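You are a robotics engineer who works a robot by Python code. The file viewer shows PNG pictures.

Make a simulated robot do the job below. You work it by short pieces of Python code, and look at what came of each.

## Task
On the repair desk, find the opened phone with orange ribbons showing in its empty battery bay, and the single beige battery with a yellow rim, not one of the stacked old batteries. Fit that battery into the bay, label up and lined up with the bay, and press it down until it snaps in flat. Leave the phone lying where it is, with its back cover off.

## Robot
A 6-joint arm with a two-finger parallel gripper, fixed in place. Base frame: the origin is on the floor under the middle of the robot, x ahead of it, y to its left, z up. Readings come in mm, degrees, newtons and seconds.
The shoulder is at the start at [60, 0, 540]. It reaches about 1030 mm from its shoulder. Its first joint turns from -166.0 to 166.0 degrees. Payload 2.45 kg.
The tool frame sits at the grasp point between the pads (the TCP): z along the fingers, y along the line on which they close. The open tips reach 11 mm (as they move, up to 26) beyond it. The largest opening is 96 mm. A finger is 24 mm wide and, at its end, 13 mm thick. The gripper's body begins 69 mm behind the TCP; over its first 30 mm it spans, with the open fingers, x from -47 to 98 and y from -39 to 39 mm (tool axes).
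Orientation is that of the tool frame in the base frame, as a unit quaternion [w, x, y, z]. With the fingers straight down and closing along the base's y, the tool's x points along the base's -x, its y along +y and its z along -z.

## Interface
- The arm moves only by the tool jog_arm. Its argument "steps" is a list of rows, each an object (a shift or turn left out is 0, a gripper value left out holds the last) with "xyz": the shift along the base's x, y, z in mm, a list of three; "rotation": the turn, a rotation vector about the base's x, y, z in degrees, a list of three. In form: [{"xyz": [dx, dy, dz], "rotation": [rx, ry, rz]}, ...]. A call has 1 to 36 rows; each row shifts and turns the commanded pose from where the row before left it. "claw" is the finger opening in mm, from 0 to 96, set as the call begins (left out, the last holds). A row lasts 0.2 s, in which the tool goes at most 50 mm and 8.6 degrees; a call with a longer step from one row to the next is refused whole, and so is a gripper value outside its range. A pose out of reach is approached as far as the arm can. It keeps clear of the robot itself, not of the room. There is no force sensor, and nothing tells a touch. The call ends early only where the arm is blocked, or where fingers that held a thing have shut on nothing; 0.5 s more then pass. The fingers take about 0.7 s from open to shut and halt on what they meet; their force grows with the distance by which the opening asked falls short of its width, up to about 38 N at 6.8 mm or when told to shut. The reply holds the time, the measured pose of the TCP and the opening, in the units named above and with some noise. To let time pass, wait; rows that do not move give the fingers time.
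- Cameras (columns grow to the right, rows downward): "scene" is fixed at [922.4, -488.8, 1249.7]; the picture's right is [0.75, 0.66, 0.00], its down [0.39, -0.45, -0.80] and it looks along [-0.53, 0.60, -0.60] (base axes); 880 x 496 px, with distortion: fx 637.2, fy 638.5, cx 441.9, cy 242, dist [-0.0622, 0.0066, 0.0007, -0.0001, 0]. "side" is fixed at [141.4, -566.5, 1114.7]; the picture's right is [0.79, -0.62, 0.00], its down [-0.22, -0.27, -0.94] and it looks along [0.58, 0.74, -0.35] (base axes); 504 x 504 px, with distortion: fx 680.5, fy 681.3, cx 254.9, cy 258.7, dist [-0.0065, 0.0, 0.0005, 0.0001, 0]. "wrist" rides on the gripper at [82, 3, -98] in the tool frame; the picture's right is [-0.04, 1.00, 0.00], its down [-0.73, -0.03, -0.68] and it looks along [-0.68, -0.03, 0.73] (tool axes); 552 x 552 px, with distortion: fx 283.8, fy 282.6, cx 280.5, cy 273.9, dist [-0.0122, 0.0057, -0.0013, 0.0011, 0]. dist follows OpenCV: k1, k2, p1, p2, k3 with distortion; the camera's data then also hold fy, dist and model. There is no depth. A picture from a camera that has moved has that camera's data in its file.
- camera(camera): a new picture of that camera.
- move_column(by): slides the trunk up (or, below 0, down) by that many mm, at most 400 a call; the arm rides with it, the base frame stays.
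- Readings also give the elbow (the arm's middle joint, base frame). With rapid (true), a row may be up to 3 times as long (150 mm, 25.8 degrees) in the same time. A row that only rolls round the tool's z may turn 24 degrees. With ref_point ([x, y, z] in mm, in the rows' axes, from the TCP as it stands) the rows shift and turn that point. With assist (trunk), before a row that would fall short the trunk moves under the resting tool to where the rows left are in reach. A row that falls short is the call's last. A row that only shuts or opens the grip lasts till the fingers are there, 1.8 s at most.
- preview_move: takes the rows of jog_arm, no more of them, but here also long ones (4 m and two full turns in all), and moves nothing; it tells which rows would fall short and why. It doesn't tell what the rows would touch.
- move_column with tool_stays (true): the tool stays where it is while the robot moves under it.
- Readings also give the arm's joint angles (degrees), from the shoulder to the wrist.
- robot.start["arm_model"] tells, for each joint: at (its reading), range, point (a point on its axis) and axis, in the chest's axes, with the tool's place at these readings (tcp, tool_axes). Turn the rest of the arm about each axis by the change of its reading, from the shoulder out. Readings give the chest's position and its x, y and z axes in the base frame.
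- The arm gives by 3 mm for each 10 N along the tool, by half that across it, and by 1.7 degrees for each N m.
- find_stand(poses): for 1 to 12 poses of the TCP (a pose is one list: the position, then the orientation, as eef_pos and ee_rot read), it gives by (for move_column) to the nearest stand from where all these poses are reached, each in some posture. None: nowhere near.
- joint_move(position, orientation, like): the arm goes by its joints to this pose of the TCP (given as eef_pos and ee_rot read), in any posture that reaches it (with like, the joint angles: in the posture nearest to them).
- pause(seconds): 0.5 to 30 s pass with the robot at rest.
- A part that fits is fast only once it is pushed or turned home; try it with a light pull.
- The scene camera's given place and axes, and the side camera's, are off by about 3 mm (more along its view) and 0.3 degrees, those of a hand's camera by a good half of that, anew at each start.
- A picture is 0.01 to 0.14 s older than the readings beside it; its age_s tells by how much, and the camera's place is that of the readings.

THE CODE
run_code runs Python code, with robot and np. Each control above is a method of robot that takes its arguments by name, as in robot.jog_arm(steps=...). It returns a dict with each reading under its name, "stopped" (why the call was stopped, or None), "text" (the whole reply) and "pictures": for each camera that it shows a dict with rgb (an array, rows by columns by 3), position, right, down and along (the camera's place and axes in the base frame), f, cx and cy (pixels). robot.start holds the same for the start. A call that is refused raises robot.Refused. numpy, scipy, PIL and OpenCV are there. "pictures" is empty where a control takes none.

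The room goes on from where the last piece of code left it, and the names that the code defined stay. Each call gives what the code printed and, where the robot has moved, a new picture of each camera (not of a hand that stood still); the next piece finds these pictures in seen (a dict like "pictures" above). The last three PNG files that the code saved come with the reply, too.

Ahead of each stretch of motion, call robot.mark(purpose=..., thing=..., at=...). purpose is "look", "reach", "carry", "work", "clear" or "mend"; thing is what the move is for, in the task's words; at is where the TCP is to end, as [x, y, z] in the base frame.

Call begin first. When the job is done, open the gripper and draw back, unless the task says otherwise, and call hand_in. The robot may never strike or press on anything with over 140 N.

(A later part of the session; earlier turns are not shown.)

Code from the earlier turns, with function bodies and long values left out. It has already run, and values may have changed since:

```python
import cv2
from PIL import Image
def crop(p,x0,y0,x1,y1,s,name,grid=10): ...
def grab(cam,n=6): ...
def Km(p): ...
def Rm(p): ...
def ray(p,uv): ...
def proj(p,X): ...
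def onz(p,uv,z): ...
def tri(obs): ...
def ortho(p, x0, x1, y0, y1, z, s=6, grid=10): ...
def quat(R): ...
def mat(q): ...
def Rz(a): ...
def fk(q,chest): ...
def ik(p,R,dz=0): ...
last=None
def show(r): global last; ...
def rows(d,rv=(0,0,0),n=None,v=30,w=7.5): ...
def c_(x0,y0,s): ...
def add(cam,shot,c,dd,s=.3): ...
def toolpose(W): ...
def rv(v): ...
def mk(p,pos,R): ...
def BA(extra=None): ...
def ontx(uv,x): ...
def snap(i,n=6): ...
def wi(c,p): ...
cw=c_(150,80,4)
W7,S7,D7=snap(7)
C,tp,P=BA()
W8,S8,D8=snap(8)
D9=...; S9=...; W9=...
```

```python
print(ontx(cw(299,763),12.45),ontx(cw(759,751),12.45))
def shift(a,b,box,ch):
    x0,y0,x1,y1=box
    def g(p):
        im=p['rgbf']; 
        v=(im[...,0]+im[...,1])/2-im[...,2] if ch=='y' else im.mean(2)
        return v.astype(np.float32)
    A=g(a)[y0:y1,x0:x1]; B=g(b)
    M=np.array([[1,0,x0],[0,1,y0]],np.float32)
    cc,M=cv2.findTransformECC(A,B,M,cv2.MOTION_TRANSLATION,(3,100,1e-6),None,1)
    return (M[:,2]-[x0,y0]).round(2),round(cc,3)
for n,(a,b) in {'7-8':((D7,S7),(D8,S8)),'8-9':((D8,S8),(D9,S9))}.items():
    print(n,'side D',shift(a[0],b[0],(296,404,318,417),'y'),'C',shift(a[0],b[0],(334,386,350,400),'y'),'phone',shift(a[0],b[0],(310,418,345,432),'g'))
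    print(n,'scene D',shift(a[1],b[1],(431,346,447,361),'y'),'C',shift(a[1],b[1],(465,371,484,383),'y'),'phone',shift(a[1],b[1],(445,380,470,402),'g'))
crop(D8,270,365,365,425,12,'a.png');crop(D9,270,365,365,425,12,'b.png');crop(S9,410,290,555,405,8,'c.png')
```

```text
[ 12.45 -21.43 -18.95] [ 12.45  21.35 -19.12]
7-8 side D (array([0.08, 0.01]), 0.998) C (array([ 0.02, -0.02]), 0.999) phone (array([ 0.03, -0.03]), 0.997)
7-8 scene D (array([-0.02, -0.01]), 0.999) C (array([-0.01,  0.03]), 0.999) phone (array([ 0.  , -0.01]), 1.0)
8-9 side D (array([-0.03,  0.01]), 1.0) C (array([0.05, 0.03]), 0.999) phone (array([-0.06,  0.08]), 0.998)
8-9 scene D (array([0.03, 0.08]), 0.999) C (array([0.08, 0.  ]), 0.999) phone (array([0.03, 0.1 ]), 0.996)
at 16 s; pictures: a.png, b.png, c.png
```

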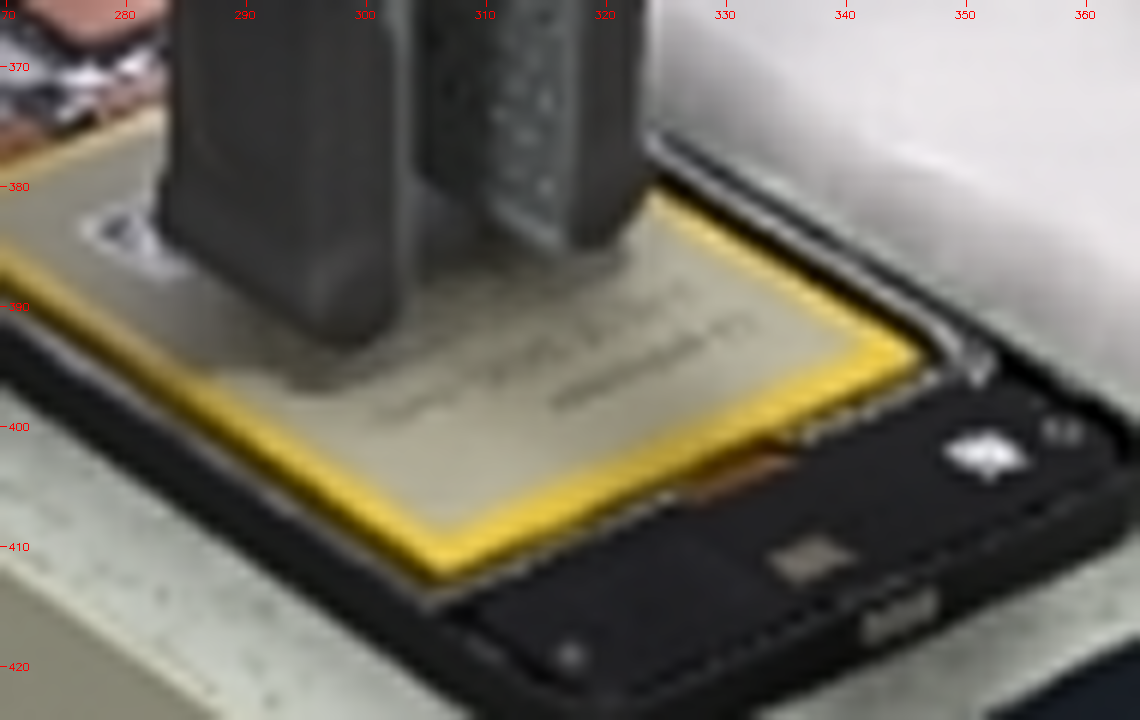

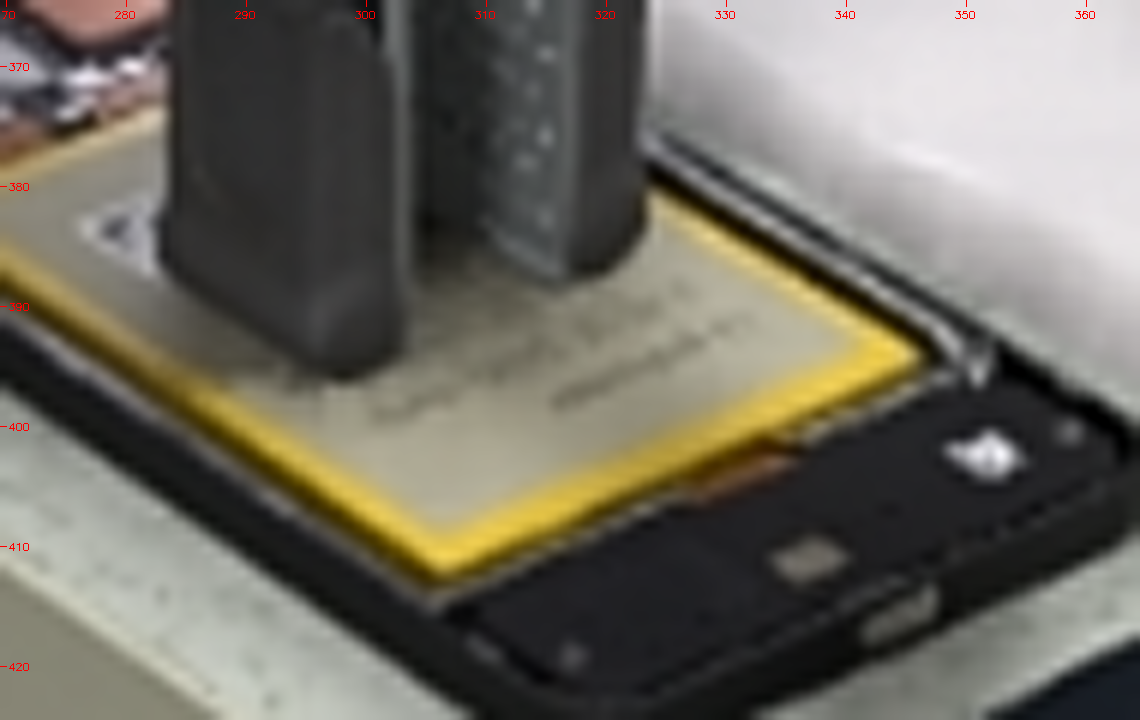

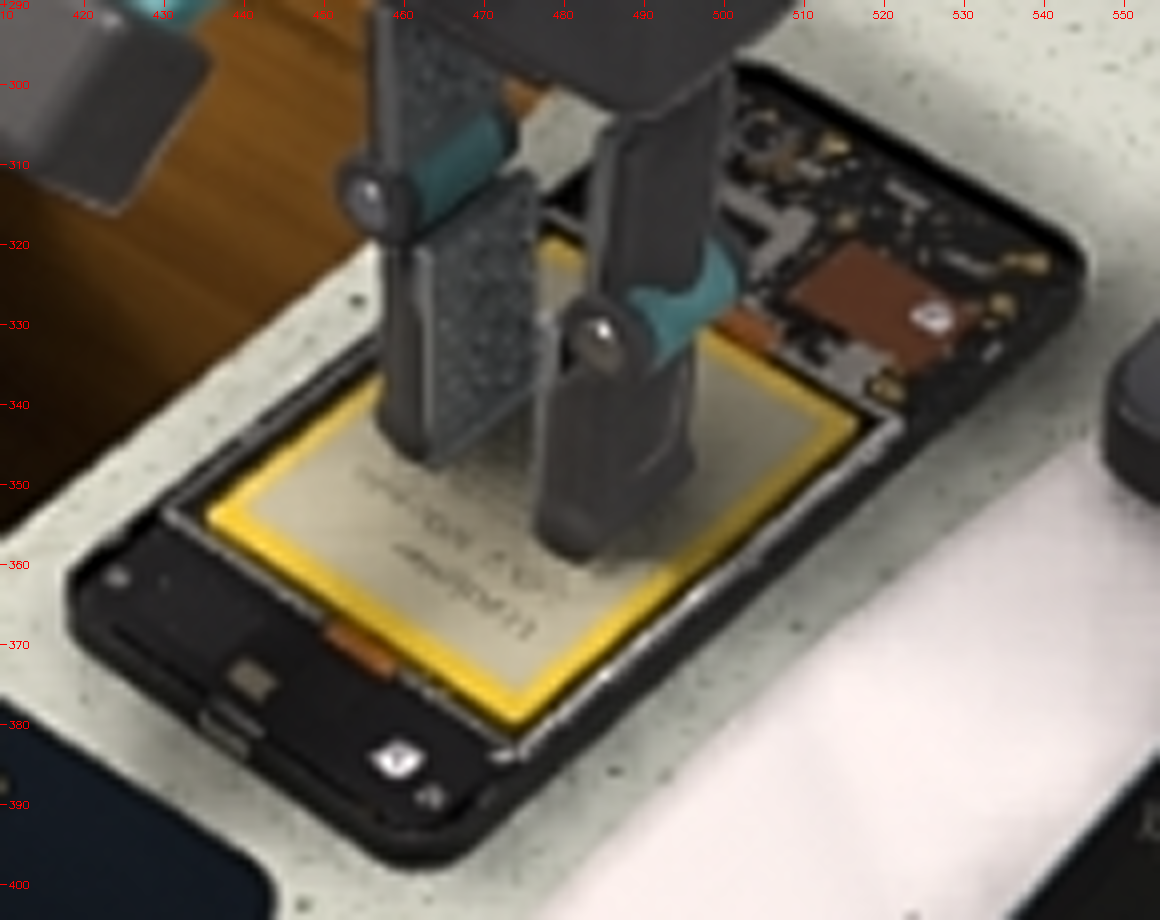

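```python
robot.mark(purpose='work',thing='beige battery with a yellow rim',at=[605,-66,733.5])
show(robot.jog_arm(steps=[{'xyz':[0,0,z]} for z in (3.5,4,2.8)]))
W10,S10,D10=snap(10)
def rep(a,b):
    print('side D',shift(a[2],b[2],(296,404,318,417),'y'),'C',shift(a[2],b[2],(334,386,350,400),'y'),'phone',shift(a[2],b[2],(310,418,345,432),'g'),'finger',shift(a[2],b[2],(306,336,333,358),'g'))
    print('scene D',shift(a[1],b[1],(431,346,447,361),'y'),'C',shift(a[1],b[1],(465,371,484,383),'y'),'phone',shift(a[1],b[1],(445,380,470,402),'g'))
    print('wrist batC',shift(a[0],b[0],(205,146,230,175),'y'),'batD',shift(a[0],b[0],(325,141,352,170),'y'),'phoneQR',shift(a[0],b[0],(192,97,233,122),'g'),'phone corner',shift(a[0],b[0],(340,62,378,105),'g'),'desk',shift(a[0],b[0],(190,5,260,45),'g'))
rep((W9,S9,D9),(W10,S10,D10))
```

```text
None 17.2 [602.5, -66.5, 733.9] [0.001, -0.699, 0.715, 0.0] 16.6 [7.0, 17.3, 0.0, 83.2, 0.0, 79.5, -95.6] [0.2, -0.4, 600.5]
 rot err from Rg [ 0.08 -0.08 -1.3 ]
cam-tool [603.82 -65.75 733.45] [-0.04 -0.06 -1.35] fk [602.86 -67.06 733.66]
side D (array([-0.01, -0.07]), 0.999) C (array([-0.02, -0.06]), 0.999) phone (array([ 0.05, -0.06]), 0.998) finger (array([0.09, 0.  ]), 0.994)
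scene D (array([-0.07, -0.04]), 1.0) C (array([ 0.06, -0.04]), 1.0) phone (array([-0.03, -0.1 ]), 0.996)
wrist batC (array([ 0.1 , -0.01]), 1.0) batD (array([ 0.1 , -0.15]), 0.999) phoneQR (array([ 0.14, -0.05]), 0.998) phone corner (array([ 0.09, -0.19]), 0.999) desk (array([ 0.18, -0.06]), 0.999)
at 17 s; pictures: scene, wrist, side
```

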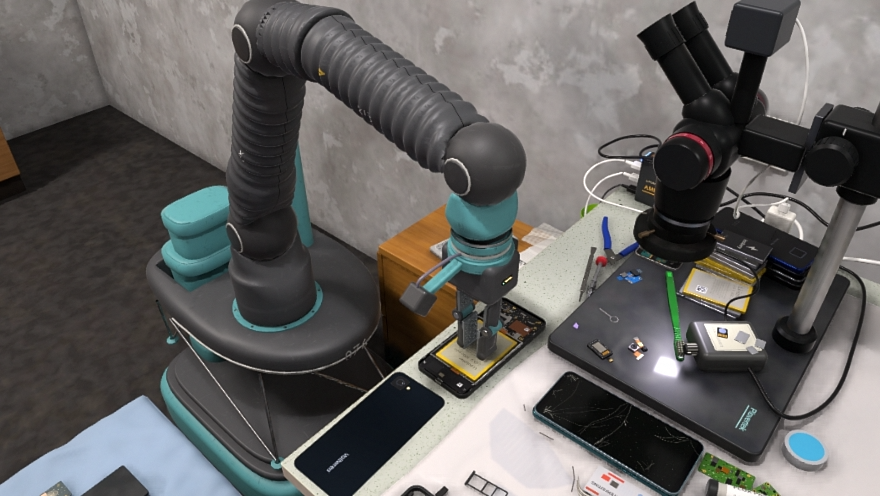

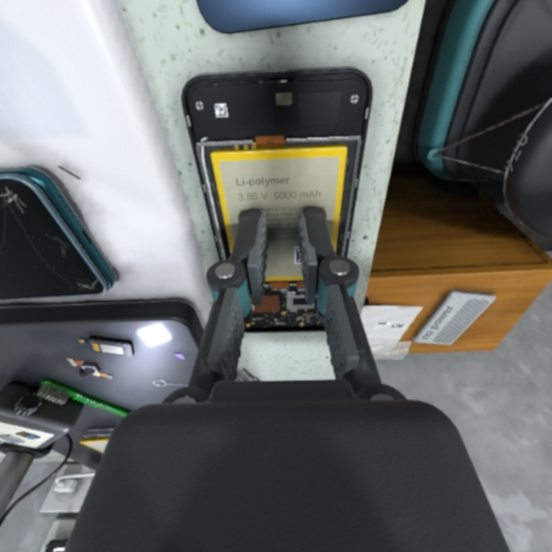

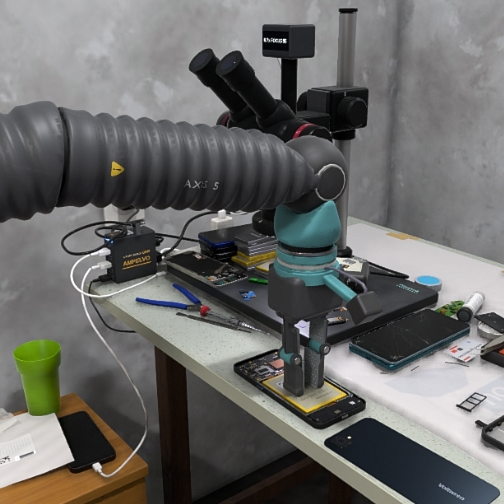

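```python
robot.mark(purpose='work',thing='beige battery with a yellow rim',at=[605,-66,733.5])
show(robot.jog_arm(steps=[{'xyz':[x,0,0]} for x in (.7,.9,.7)]))
W11,S11,D11=snap(11)
rep((W10,S10,D10),(W11,S11,D11))
crop(W11,150,80,420,345,4,'a.png')
```

```text
None 18.0 [603.6, -66.3, 733.9] [0.0, -0.699, 0.715, 0.0] 16.6 [6.9, 17.5, 0.0, 82.9, 0.0, 79.7, -95.5] [0.1, -0.4, 600.8]
 rot err from Rg [ 0.   0.  -1.3]
cam-tool [603.9  -66.35 735.05] [-0.03  0.03 -1.44] fk [603.88 -66.23 734.06]
side D (array([ 0.19, -0.72]), 0.997) C (array([ 0.29, -0.71]), 0.997) phone (array([ 0.28, -0.31]), 0.994) finger (array([ 0.24, -0.45]), 0.975)
scene D (array([0.9 , 0.01]), 1.0) C (array([0.94, 0.01]), 0.998) phone (array([0.62, 0.29]), 0.992)
wrist batC (array([ 0.05, -0.05]), 1.0) batD (array([ 0.1 , -0.06]), 1.0) phoneQR (array([ 0.63, -0.92]), 0.996) phone corner (array([ 0.46, -0.93]), 0.998) desk (array([ 3.47, -1.43]), 0.998)
at 18 s; pictures: scene, wrist, side, a.png
```

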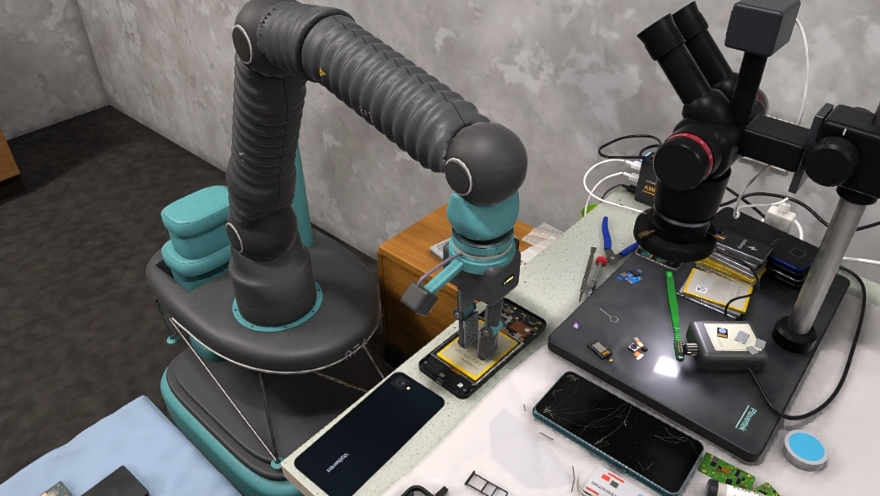

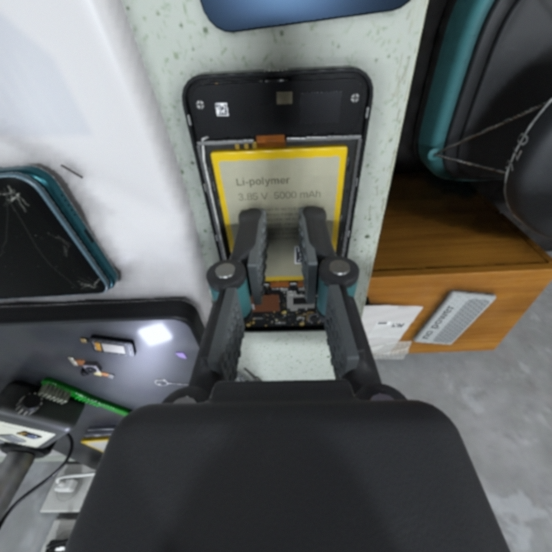

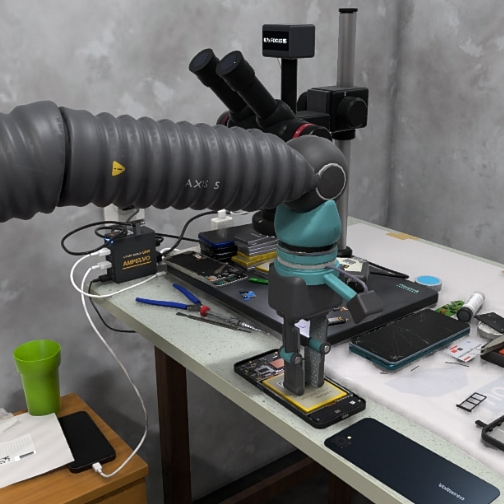

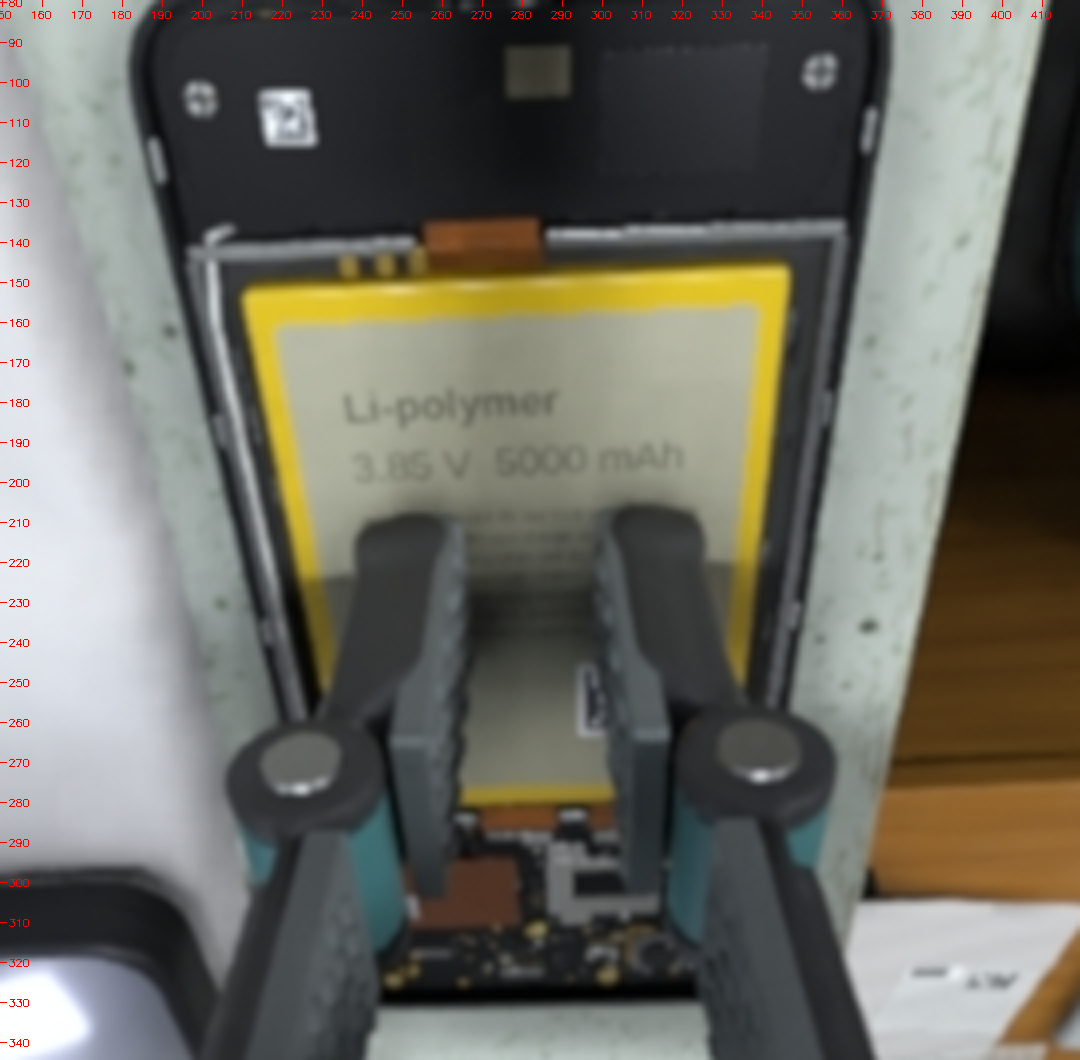

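```python
def J(p,X):
    X=np.array(X,float); return np.array([(proj(p,X+e*.5)-proj(p,X-e*.5))[0] for e in np.eye(3)]).T
def d3(a,b,X,ch,h=7):
    A=[];y=[]
    for c,i in (('S',1),('D',2)):
        u,v=proj(C[c],X)[0].round().astype(int)
        s,cc=shift(a[i],b[i],(u-h,v-h,u+h+1,v+h+1),ch); A.append(J(C[c],X)); y+=list(s)
    x,res,_,_=np.linalg.lstsq(np.vstack(A),np.array(y),rcond=None); return x,np.sqrt(res).round(2)
def rep3(a,b):
    for k,X,ch in (('batC',P['nC'],'y'),('batD',P['nD'],'y'),('phQR',P['qrsmall'],'g'),('ph corner1',[568,-130,701],'g'),('ph corner2',[636,-132,702],'g'),('ph top',[640,23,704],'g'),('speck',P['speck'],'g')):
        try: print(k,*d3(a,b,X,ch,3 if k=='speck' else 6))
        except Exception as e: print(k,'fail')
F={8:(W8,S8,D8),9:(W9,S9,D9),10:(W10,S10,D10),11:(W11,S11,D11)}
for a,b in ((8,9),(9,10),(10,11)): print(a,b); rep3(F[a],F[b])
print(J(C[7],P['qrsmall']),J(C[7],P['chip']))
for n,bx in {'rim':(232,133,300,143),'chip':(268,288,304,332),'batfar':(268,270,300,281),'speck':(358,230,372,244),'speck2':(175,158,194,180)}.items(): print(n,shift(W10,W11,bx,'g'))
```

```text
8 9
batC [ 0.03  0.01 -0.02] [0.05]
batD [ 0.03 -0.   -0.07] [0.08]
phQR [ 0.09 -0.08 -0.16] [0.04]
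ph corner1 [ 0.02 -0.01 -0.12] [0.01]
ph corner2 [ 0.04  0.   -0.11] [0.]
ph top [ 0.14 -0.27 -0.1 ] [0.22]
speck [-0.28 -0.6   0.18] [0.32]
9 10
batC [0.02 0.03 0.03] [0.06]
batD [-0.05 -0.04  0.13] [0.01]
phQR [-0.03  0.05  0.13] [0.01]
ph corner1 [-0.    0.06  0.08] [0.01]
ph corner2 [-0.02 -0.01  0.08] [0.02]
ph top [ 0.03 -0.12  0.19] [0.04]
speck [ 0.05  0.15 -0.02] [0.09]
10 11
batC [0.95 0.46 0.34] [0.01]
batD [0.87 0.59 0.21] [0.04]
phQR [ 0.72  0.16 -0.05] [0.07]
ph corner1 [ 0.71  0.3  -0.16] [0.14]
ph corner2 [ 0.77  0.38 -0.19] [0.04]
ph top [ 0.64  0.3  -0.01] [0.13]
speck [ 0.38  0.51 -0.36] [0.08]
[[-2.57  0.54 -0.42]
 [ 0.19  2.91  0.67]] [[-1.51  0.02  0.09]
 [ 0.06  0.99  1.14]]
rim (array([ 0.52, -0.93]), 0.986)
chip (array([ 0.33, -0.62]), 0.985)
batfar (array([-0.8 ,  0.05]), 0.995)
speck (array([ 1.97, -0.99]), 0.993)
speck2 (array([ 1.66, -1.28]), 0.84)
at 18 s; pictures: none, as the robot has not moved
```

```python
F[12]=snap(12,10)
for a,b in ((11,12),(10,12),(8,12)): print(a,b); rep3(F[a],F[b])
rep(F[10],F[12])
def ci(p,x0,y0,x1,y1,s): return cv2.resize(np.ascontiguousarray(p['rgb'][y0:y1,x0:x1]),None,fx=s,fy=s,interpolation=cv2.INTER_CUBIC)
Image.fromarray(np.vstack([ci(F[i][0],185,125,375,170,7) for i in (9,10,12)])).save('a.png')
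Image.fromarray(np.vstack([ci(F[i][2],250,372,370,422,10) for i in (10,12)])).save('b.png')
```

```text
cam-tool [603.9  -66.35 735.05] [-0.03  0.03 -1.44] fk [603.88 -66.23 734.06]
11 12
batC [ 0.   -0.01  0.01] [0.]
batD [ 0.   -0.01  0.01] [0.01]
phQR [0. 0. 0.] [0.]
ph corner1 [0. 0. 0.] [0.]
ph corner2 [0. 0. 0.] [0.]
ph top [ 0.01  0.02 -0.02] [0.01]
speck [-0.    0.   -0.01] [0.01]
10 12
batC [0.94 0.47 0.32] [0.04]
batD [0.87 0.58 0.2 ] [0.01]
phQR [ 0.73  0.16 -0.04] [0.09]
ph corner1 [ 0.72  0.3  -0.16] [0.15]
ph corner2 [ 0.77  0.38 -0.19] [0.05]
ph top [ 0.64  0.31 -0.02] [0.14]
speck [ 0.39  0.49 -0.36] [0.09]
8 12
batC [1.   0.55 0.33] [0.07]
batD [0.86 0.56 0.25] [0.1]
phQR [ 0.77  0.14 -0.04] [0.05]
ph corner1 [ 0.7   0.3  -0.15] [0.13]
ph corner2 [ 0.77  0.35 -0.21] [0.02]
ph top [ 0.74  0.03 -0.04] [0.11]
speck [ 0.12  0.08 -0.16] [0.06]
side D (array([ 0.17, -0.71]), 0.997) C (array([ 0.28, -0.71]), 0.997) phone (array([ 0.26, -0.3 ]), 0.994) finger (array([ 0.24, -0.45]), 0.975)
scene D (array([0.9 , 0.01]), 1.0) C (array([0.94, 0.01]), 0.998) phone (array([0.62, 0.29]), 0.992)
wrist batC (array([ 0.06, -0.04]), 1.0) batD (array([ 0.11, -0.03]), 1.0) phoneQR (array([ 0.63, -0.92]), 0.996) phone corner (array([ 0.46, -0.93]), 0.998) desk (array([ 3.46, -1.43]), 0.998)
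at 18 s; pictures: a.png, b.png
```

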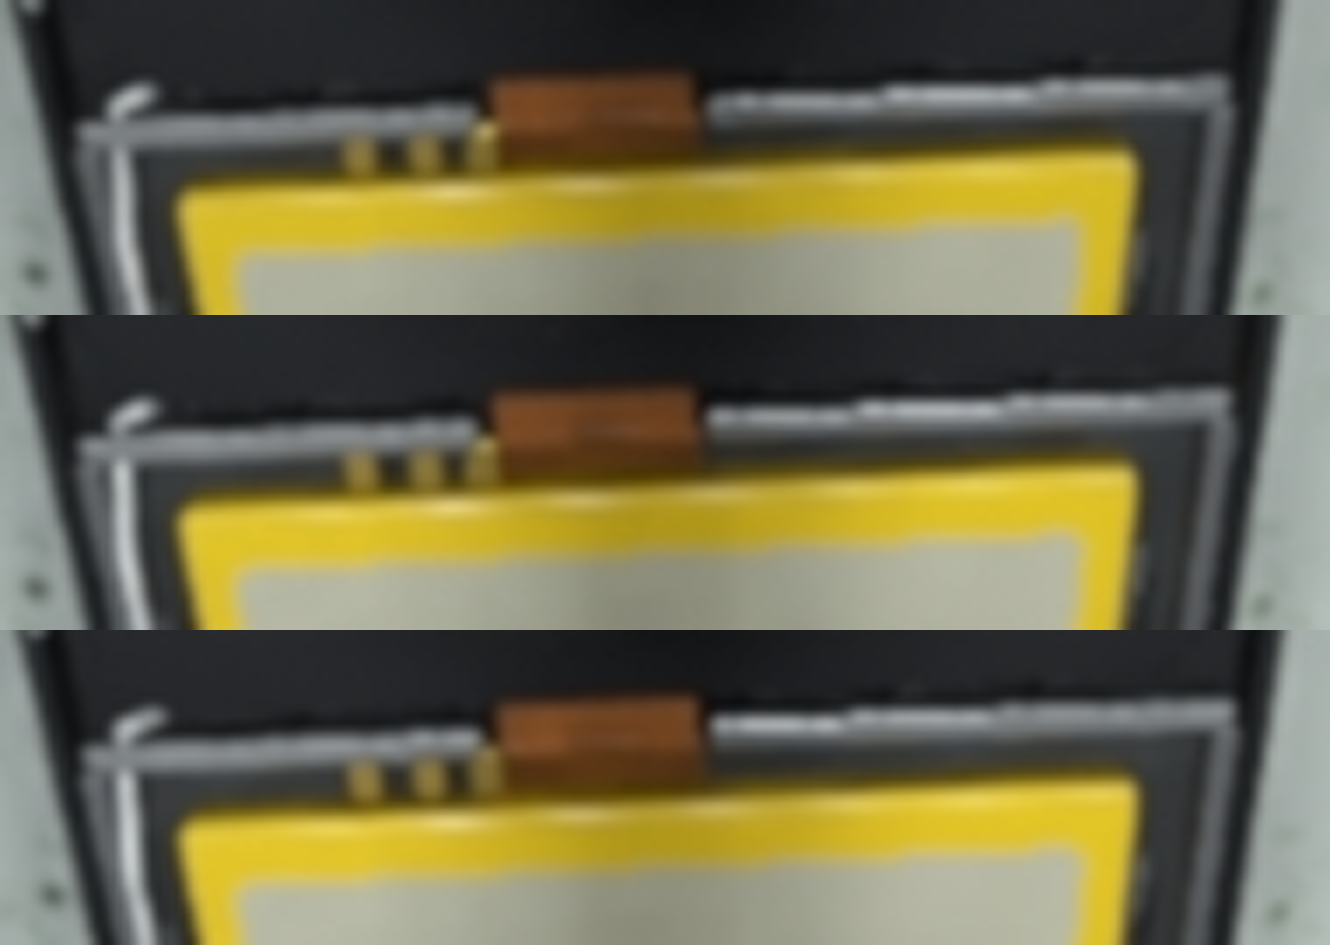

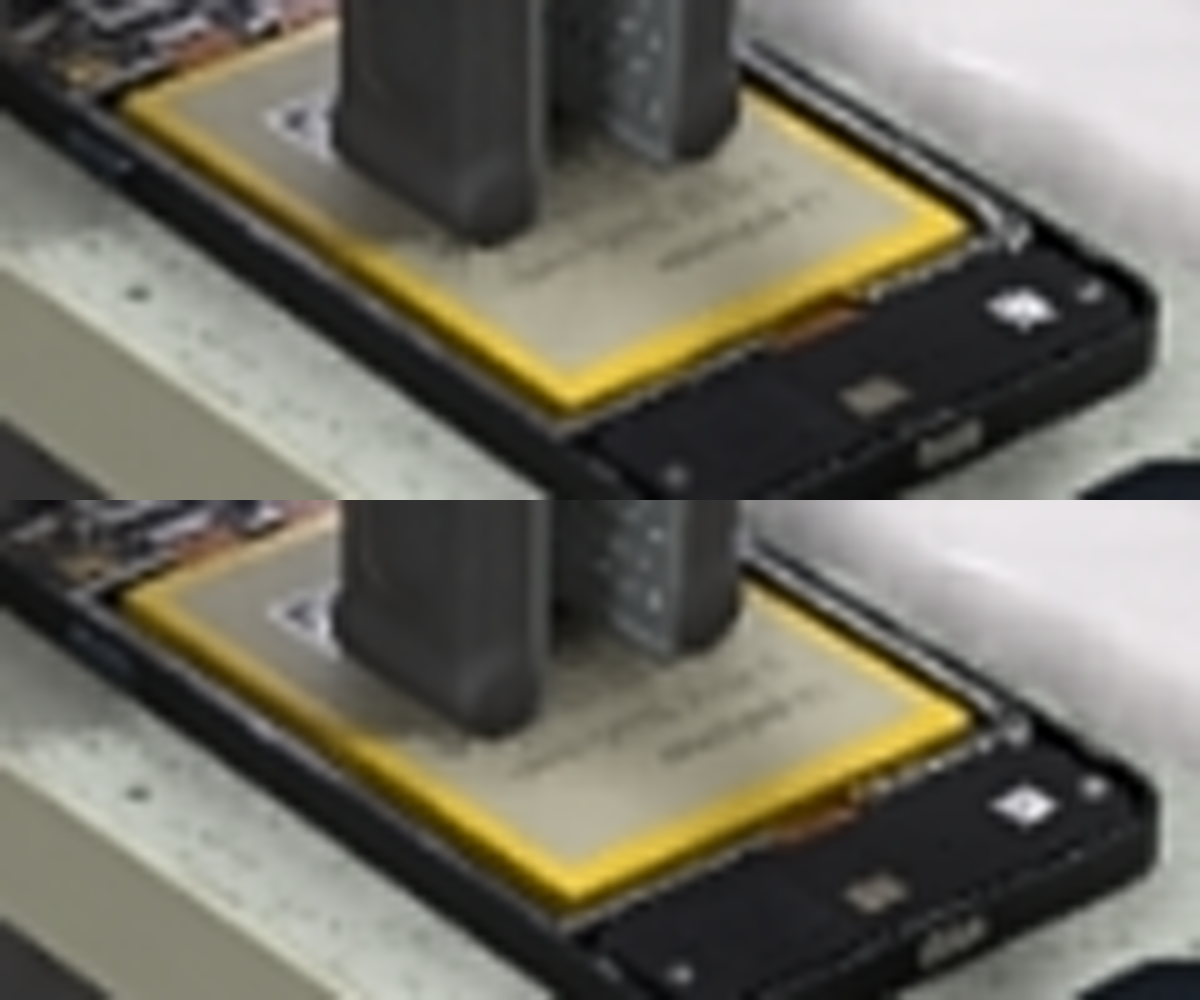

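```python
robot.mark(purpose='work',thing='beige battery with a yellow rim',at=[602.5,-66,733.5])
show(robot.jog_arm(steps=[{'xyz':[-x,0,0]} for x in (1.2,1.4,1.0)]))
F[13]=snap(13)
for a,b in ((12,13),(8,13)): print(a,b); rep3(F[a],F[b])
rep(F[12],F[13])
for n,bx in {'rim':(232,133,300,143),'chip':(268,288,304,332),'speck':(358,230,372,244)}.items(): print(n,shift(F[12][0],F[13][0],bx,'g'))
Image.fromarray(np.vstack([ci(F[i][0],185,125,375,170,7) for i in (10,12,13)])).save('a.png')
```

```text
None 18.9 [602.5, -65.8, 733.3] [0.001, -0.699, 0.715, -0.001] 16.6 [6.9, 17.1, 0.0, 83.4, 0.0, 79.3, -95.5] [0.2, -0.4, 600.8]
 rot err from Rg [-0.   -0.16 -1.3 ]
cam-tool [602.9  -66.61 734.11] [-0.   -0.23 -1.48] fk [602.41 -66.04 734.52]
12 13
batC [-0.74 -0.09  0.12] [0.01]
batD [-0.79 -0.01  0.04] [0.08]
phQR [-0.72  0.19 -0.15] [0.]
ph corner1 [-0.75  0.02  0.08] [0.04]
ph corner2 [-0.66  0.08 -0.02] [0.04]
ph top [-0.76  0.19 -0.11] [0.01]
speck [-0.2  -0.28  0.19] [0.04]
8 13
batC [0.25 0.46 0.45] [0.07]
batD [0.15 0.56 0.28] [0.03]
phQR [ 0.11  0.35 -0.19] [0.02]
ph corner1 [-0.01  0.36 -0.08] [0.06]
ph corner2 [ 0.09  0.47 -0.18] [0.01]
ph top [ 0.05  0.18 -0.09] [0.13]
speck [-0.15 -0.27  0.11] [0.12]
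side D (array([-0.5 ,  0.24]), 0.999) C (array([-0.41,  0.21]), 0.998) phone (array([-0.45,  0.23]), 0.997) finger (array([-0.7 ,  0.09]), 0.976)
scene D (array([-0.42, -0.42]), 0.998) C (array([-0.57, -0.34]), 0.998) phone (array([-0.36, -0.37]), 0.991)
wrist batC (array([-0.86,  0.04]), 1.0) batD (array([-0.92,  0.12]), 1.0) phoneQR (array([-1.06,  0.01]), 0.996) phone corner (array([-0.95,  0.06]), 0.999) desk (array([-4.74, -0.48]), 0.997)
rim (array([-0.96, -0.01]), 0.997)
chip (array([-0.57,  0.02]), 0.991)
speck (array([-2.62,  0.01]), 0.982)
at 19 s; pictures: scene, wrist, side, a.png
```

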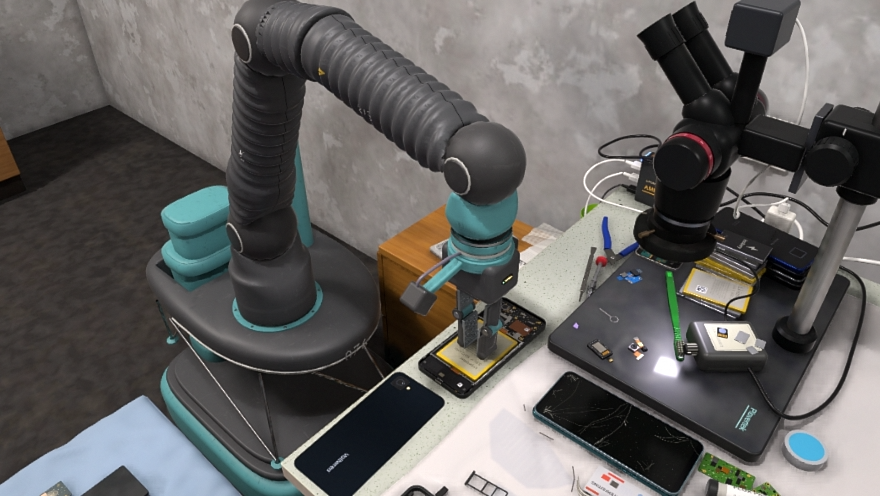

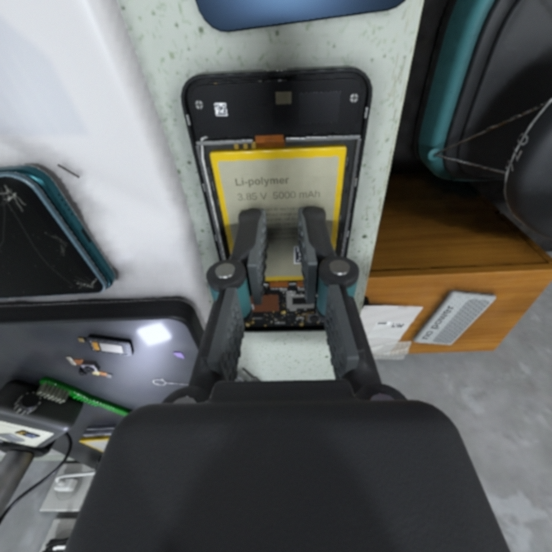

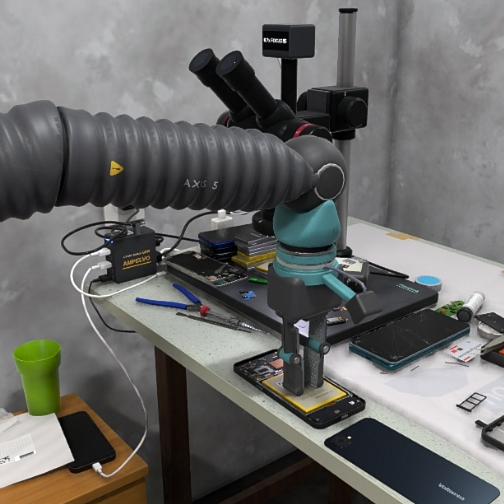

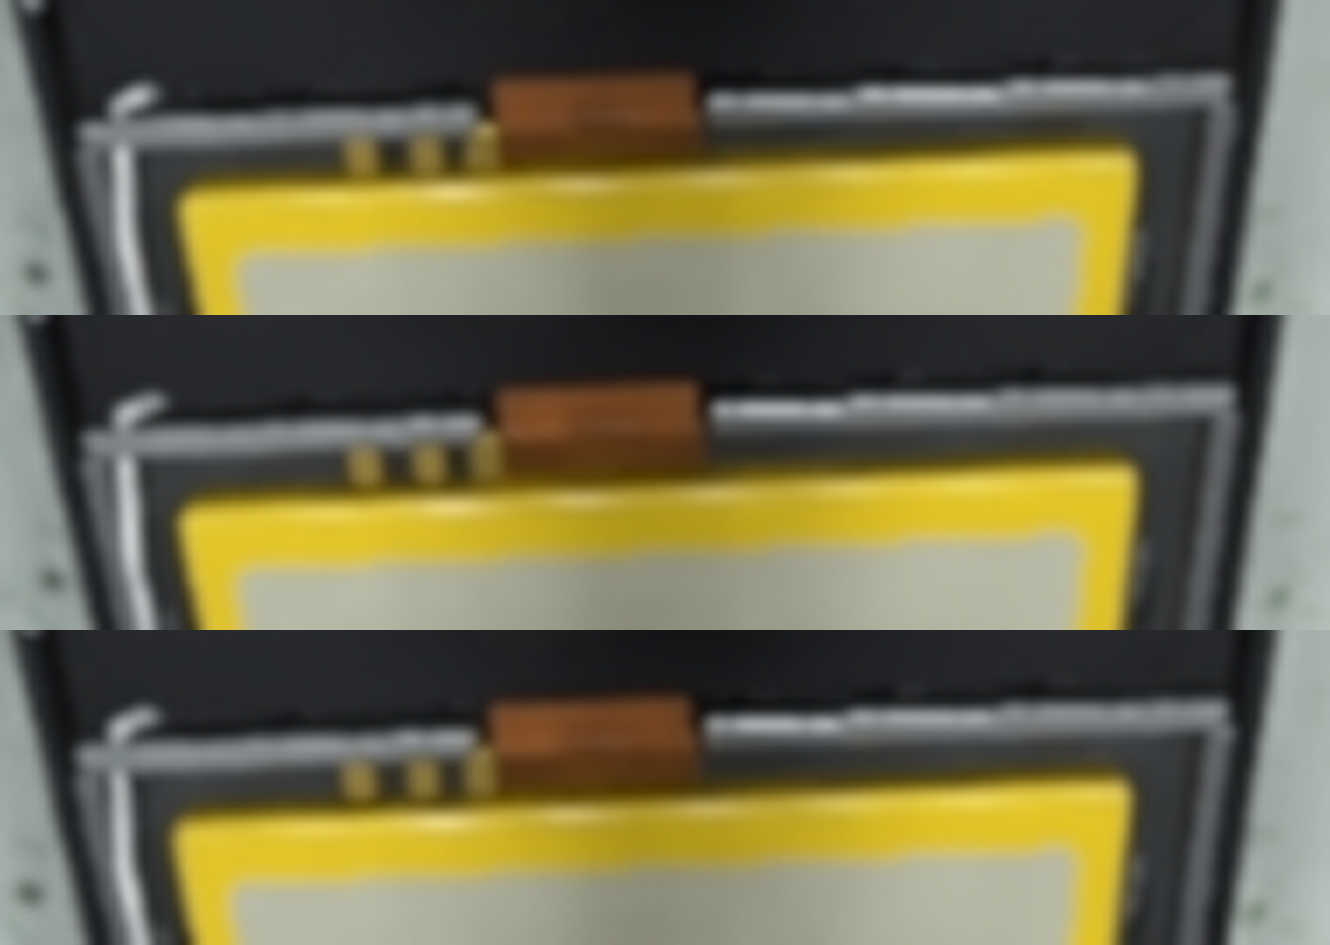

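```python
robot.mark(purpose='clear',thing='beige battery with a yellow rim',at=[580,-66,830])
show(robot.jog_arm(steps=[{'xyz':v} for v in ([0,0,10],[0,0,22],[-6,0,28],[-10,0,26],[-6,0,12])],claw=96))
F[14]=snap(14)
rep3(F[13],F[14]); print(); rep3(F[8],F[14])
crop(F[14][0],170,50,330,260,5,'a.png')
crop(F[14][2],220,335,380,440,7,'b.png')
crop(F[14][1],410,290,555,405,8,'c.png')
```

```text
None 20.4 [578.5, -65.5, 830.4] [0.001, -0.699, 0.715, -0.002] 95.9 [7.2, 14.1, 0.0, 73.3, 0.0, 92.4, -95.8] [0.2, -0.4, 600.8]
 rot err from Rg [-0.08 -0.24 -1.3 ]
cam-tool [578.83 -65.61 831.  ] [-0.01 -0.23 -1.36] fk [578.75 -65.95 830.42]
batC [-0.35 -0.02  0.07] [0.03]
batD [-0.51  0.16 -0.11] [0.2]
phQR [-0.57 -0.12  0.12] [0.15]
ph corner1 [-0.45 -0.02  0.1 ] [0.14]
ph corner2 [-0.45 -0.01  0.01] [0.03]
ph top [-0.89  0.42 -0.6 ] [0.23]
speck [-0.11 -0.01  0.06] [0.05]

batC [-0.06  0.49  0.47] [0.07]
batD [-0.33  0.74  0.19] [0.19]
phQR [-0.47  0.16 -0.02] [0.17]
ph corner1 [-0.46  0.33 -0.01] [0.12]
ph corner2 [-0.31  0.44 -0.18] [0.02]
ph top [ 0.3  -1.75  1.02] [1.]
speck [-0.12  0.    0.09] [0.08]
at 20 s; pictures: scene, wrist, side, a.png, b.png, c.png
```

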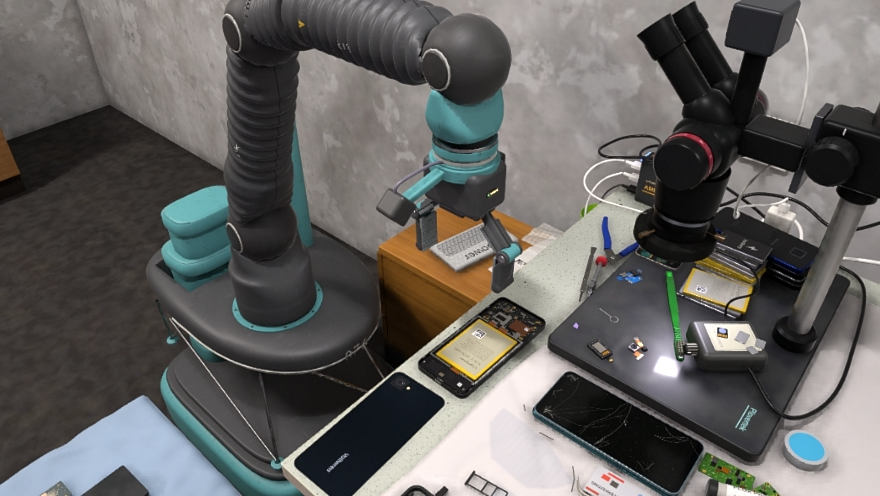

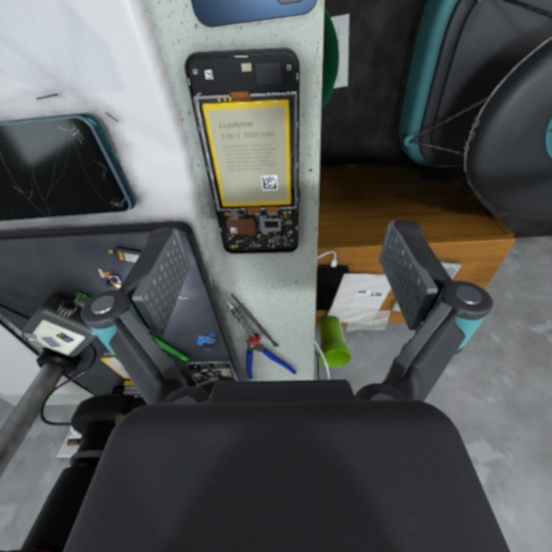

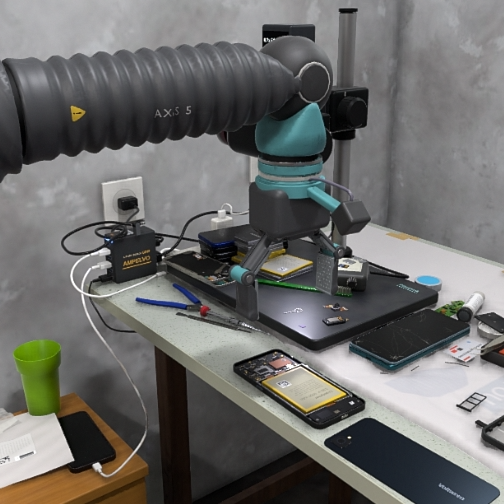

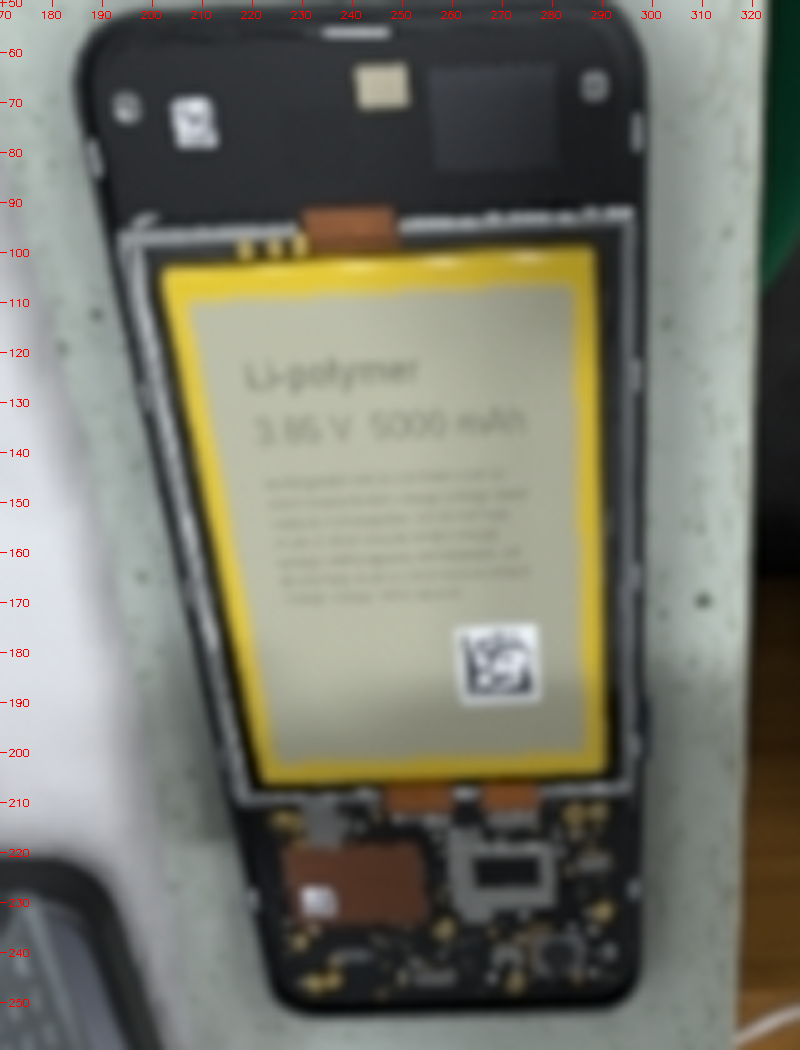

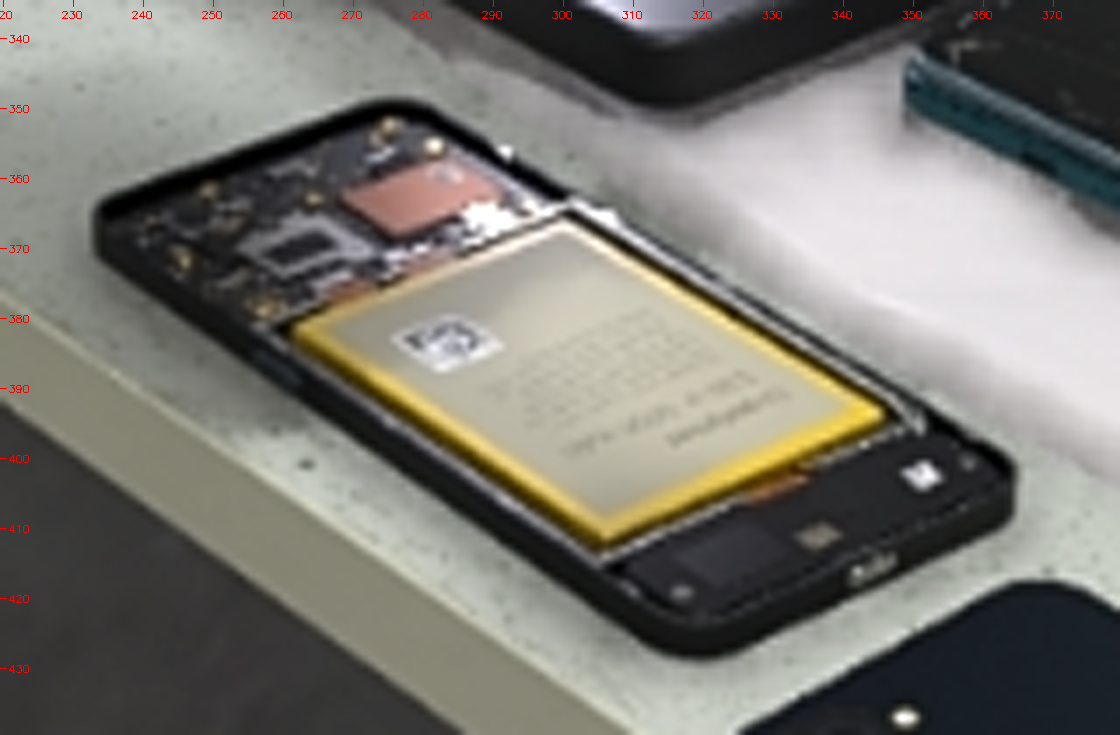

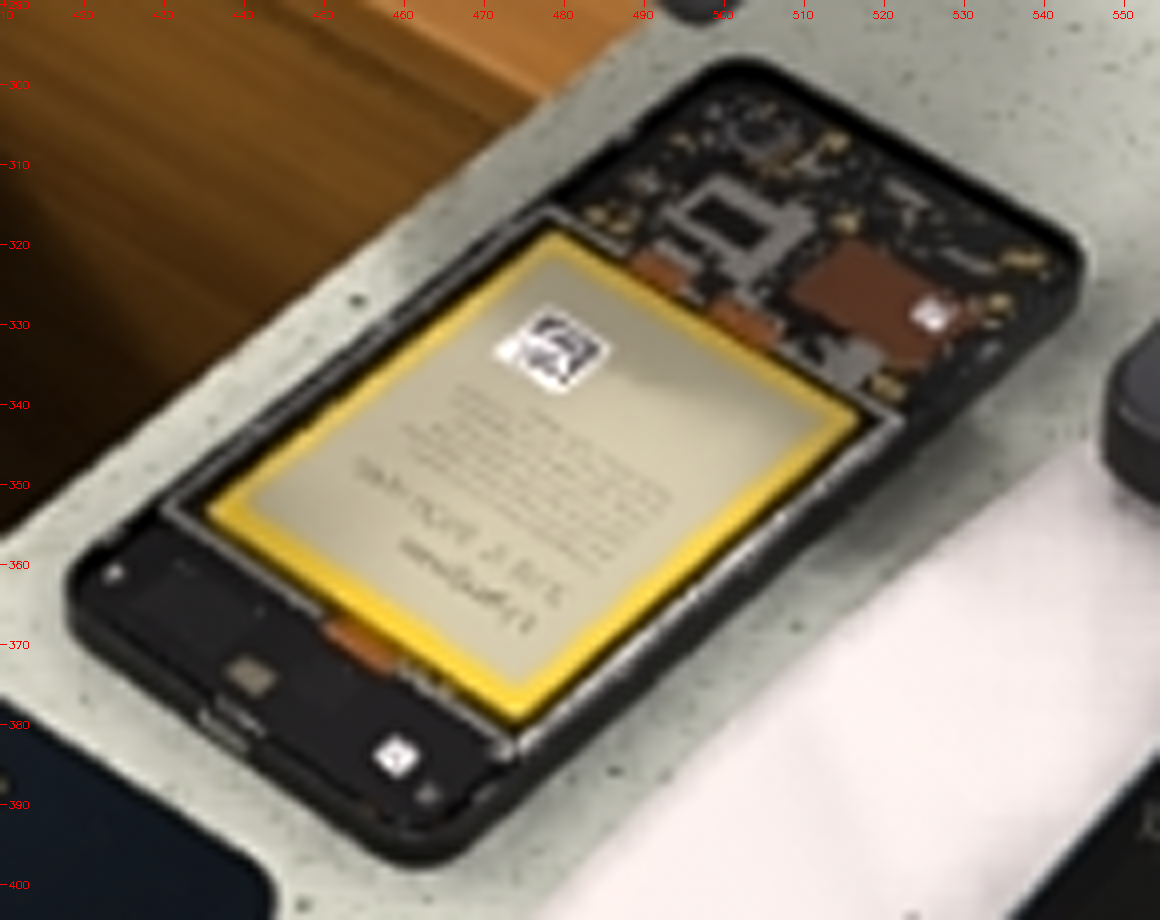

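Request:
hand_in()

```text
Handed in.
```

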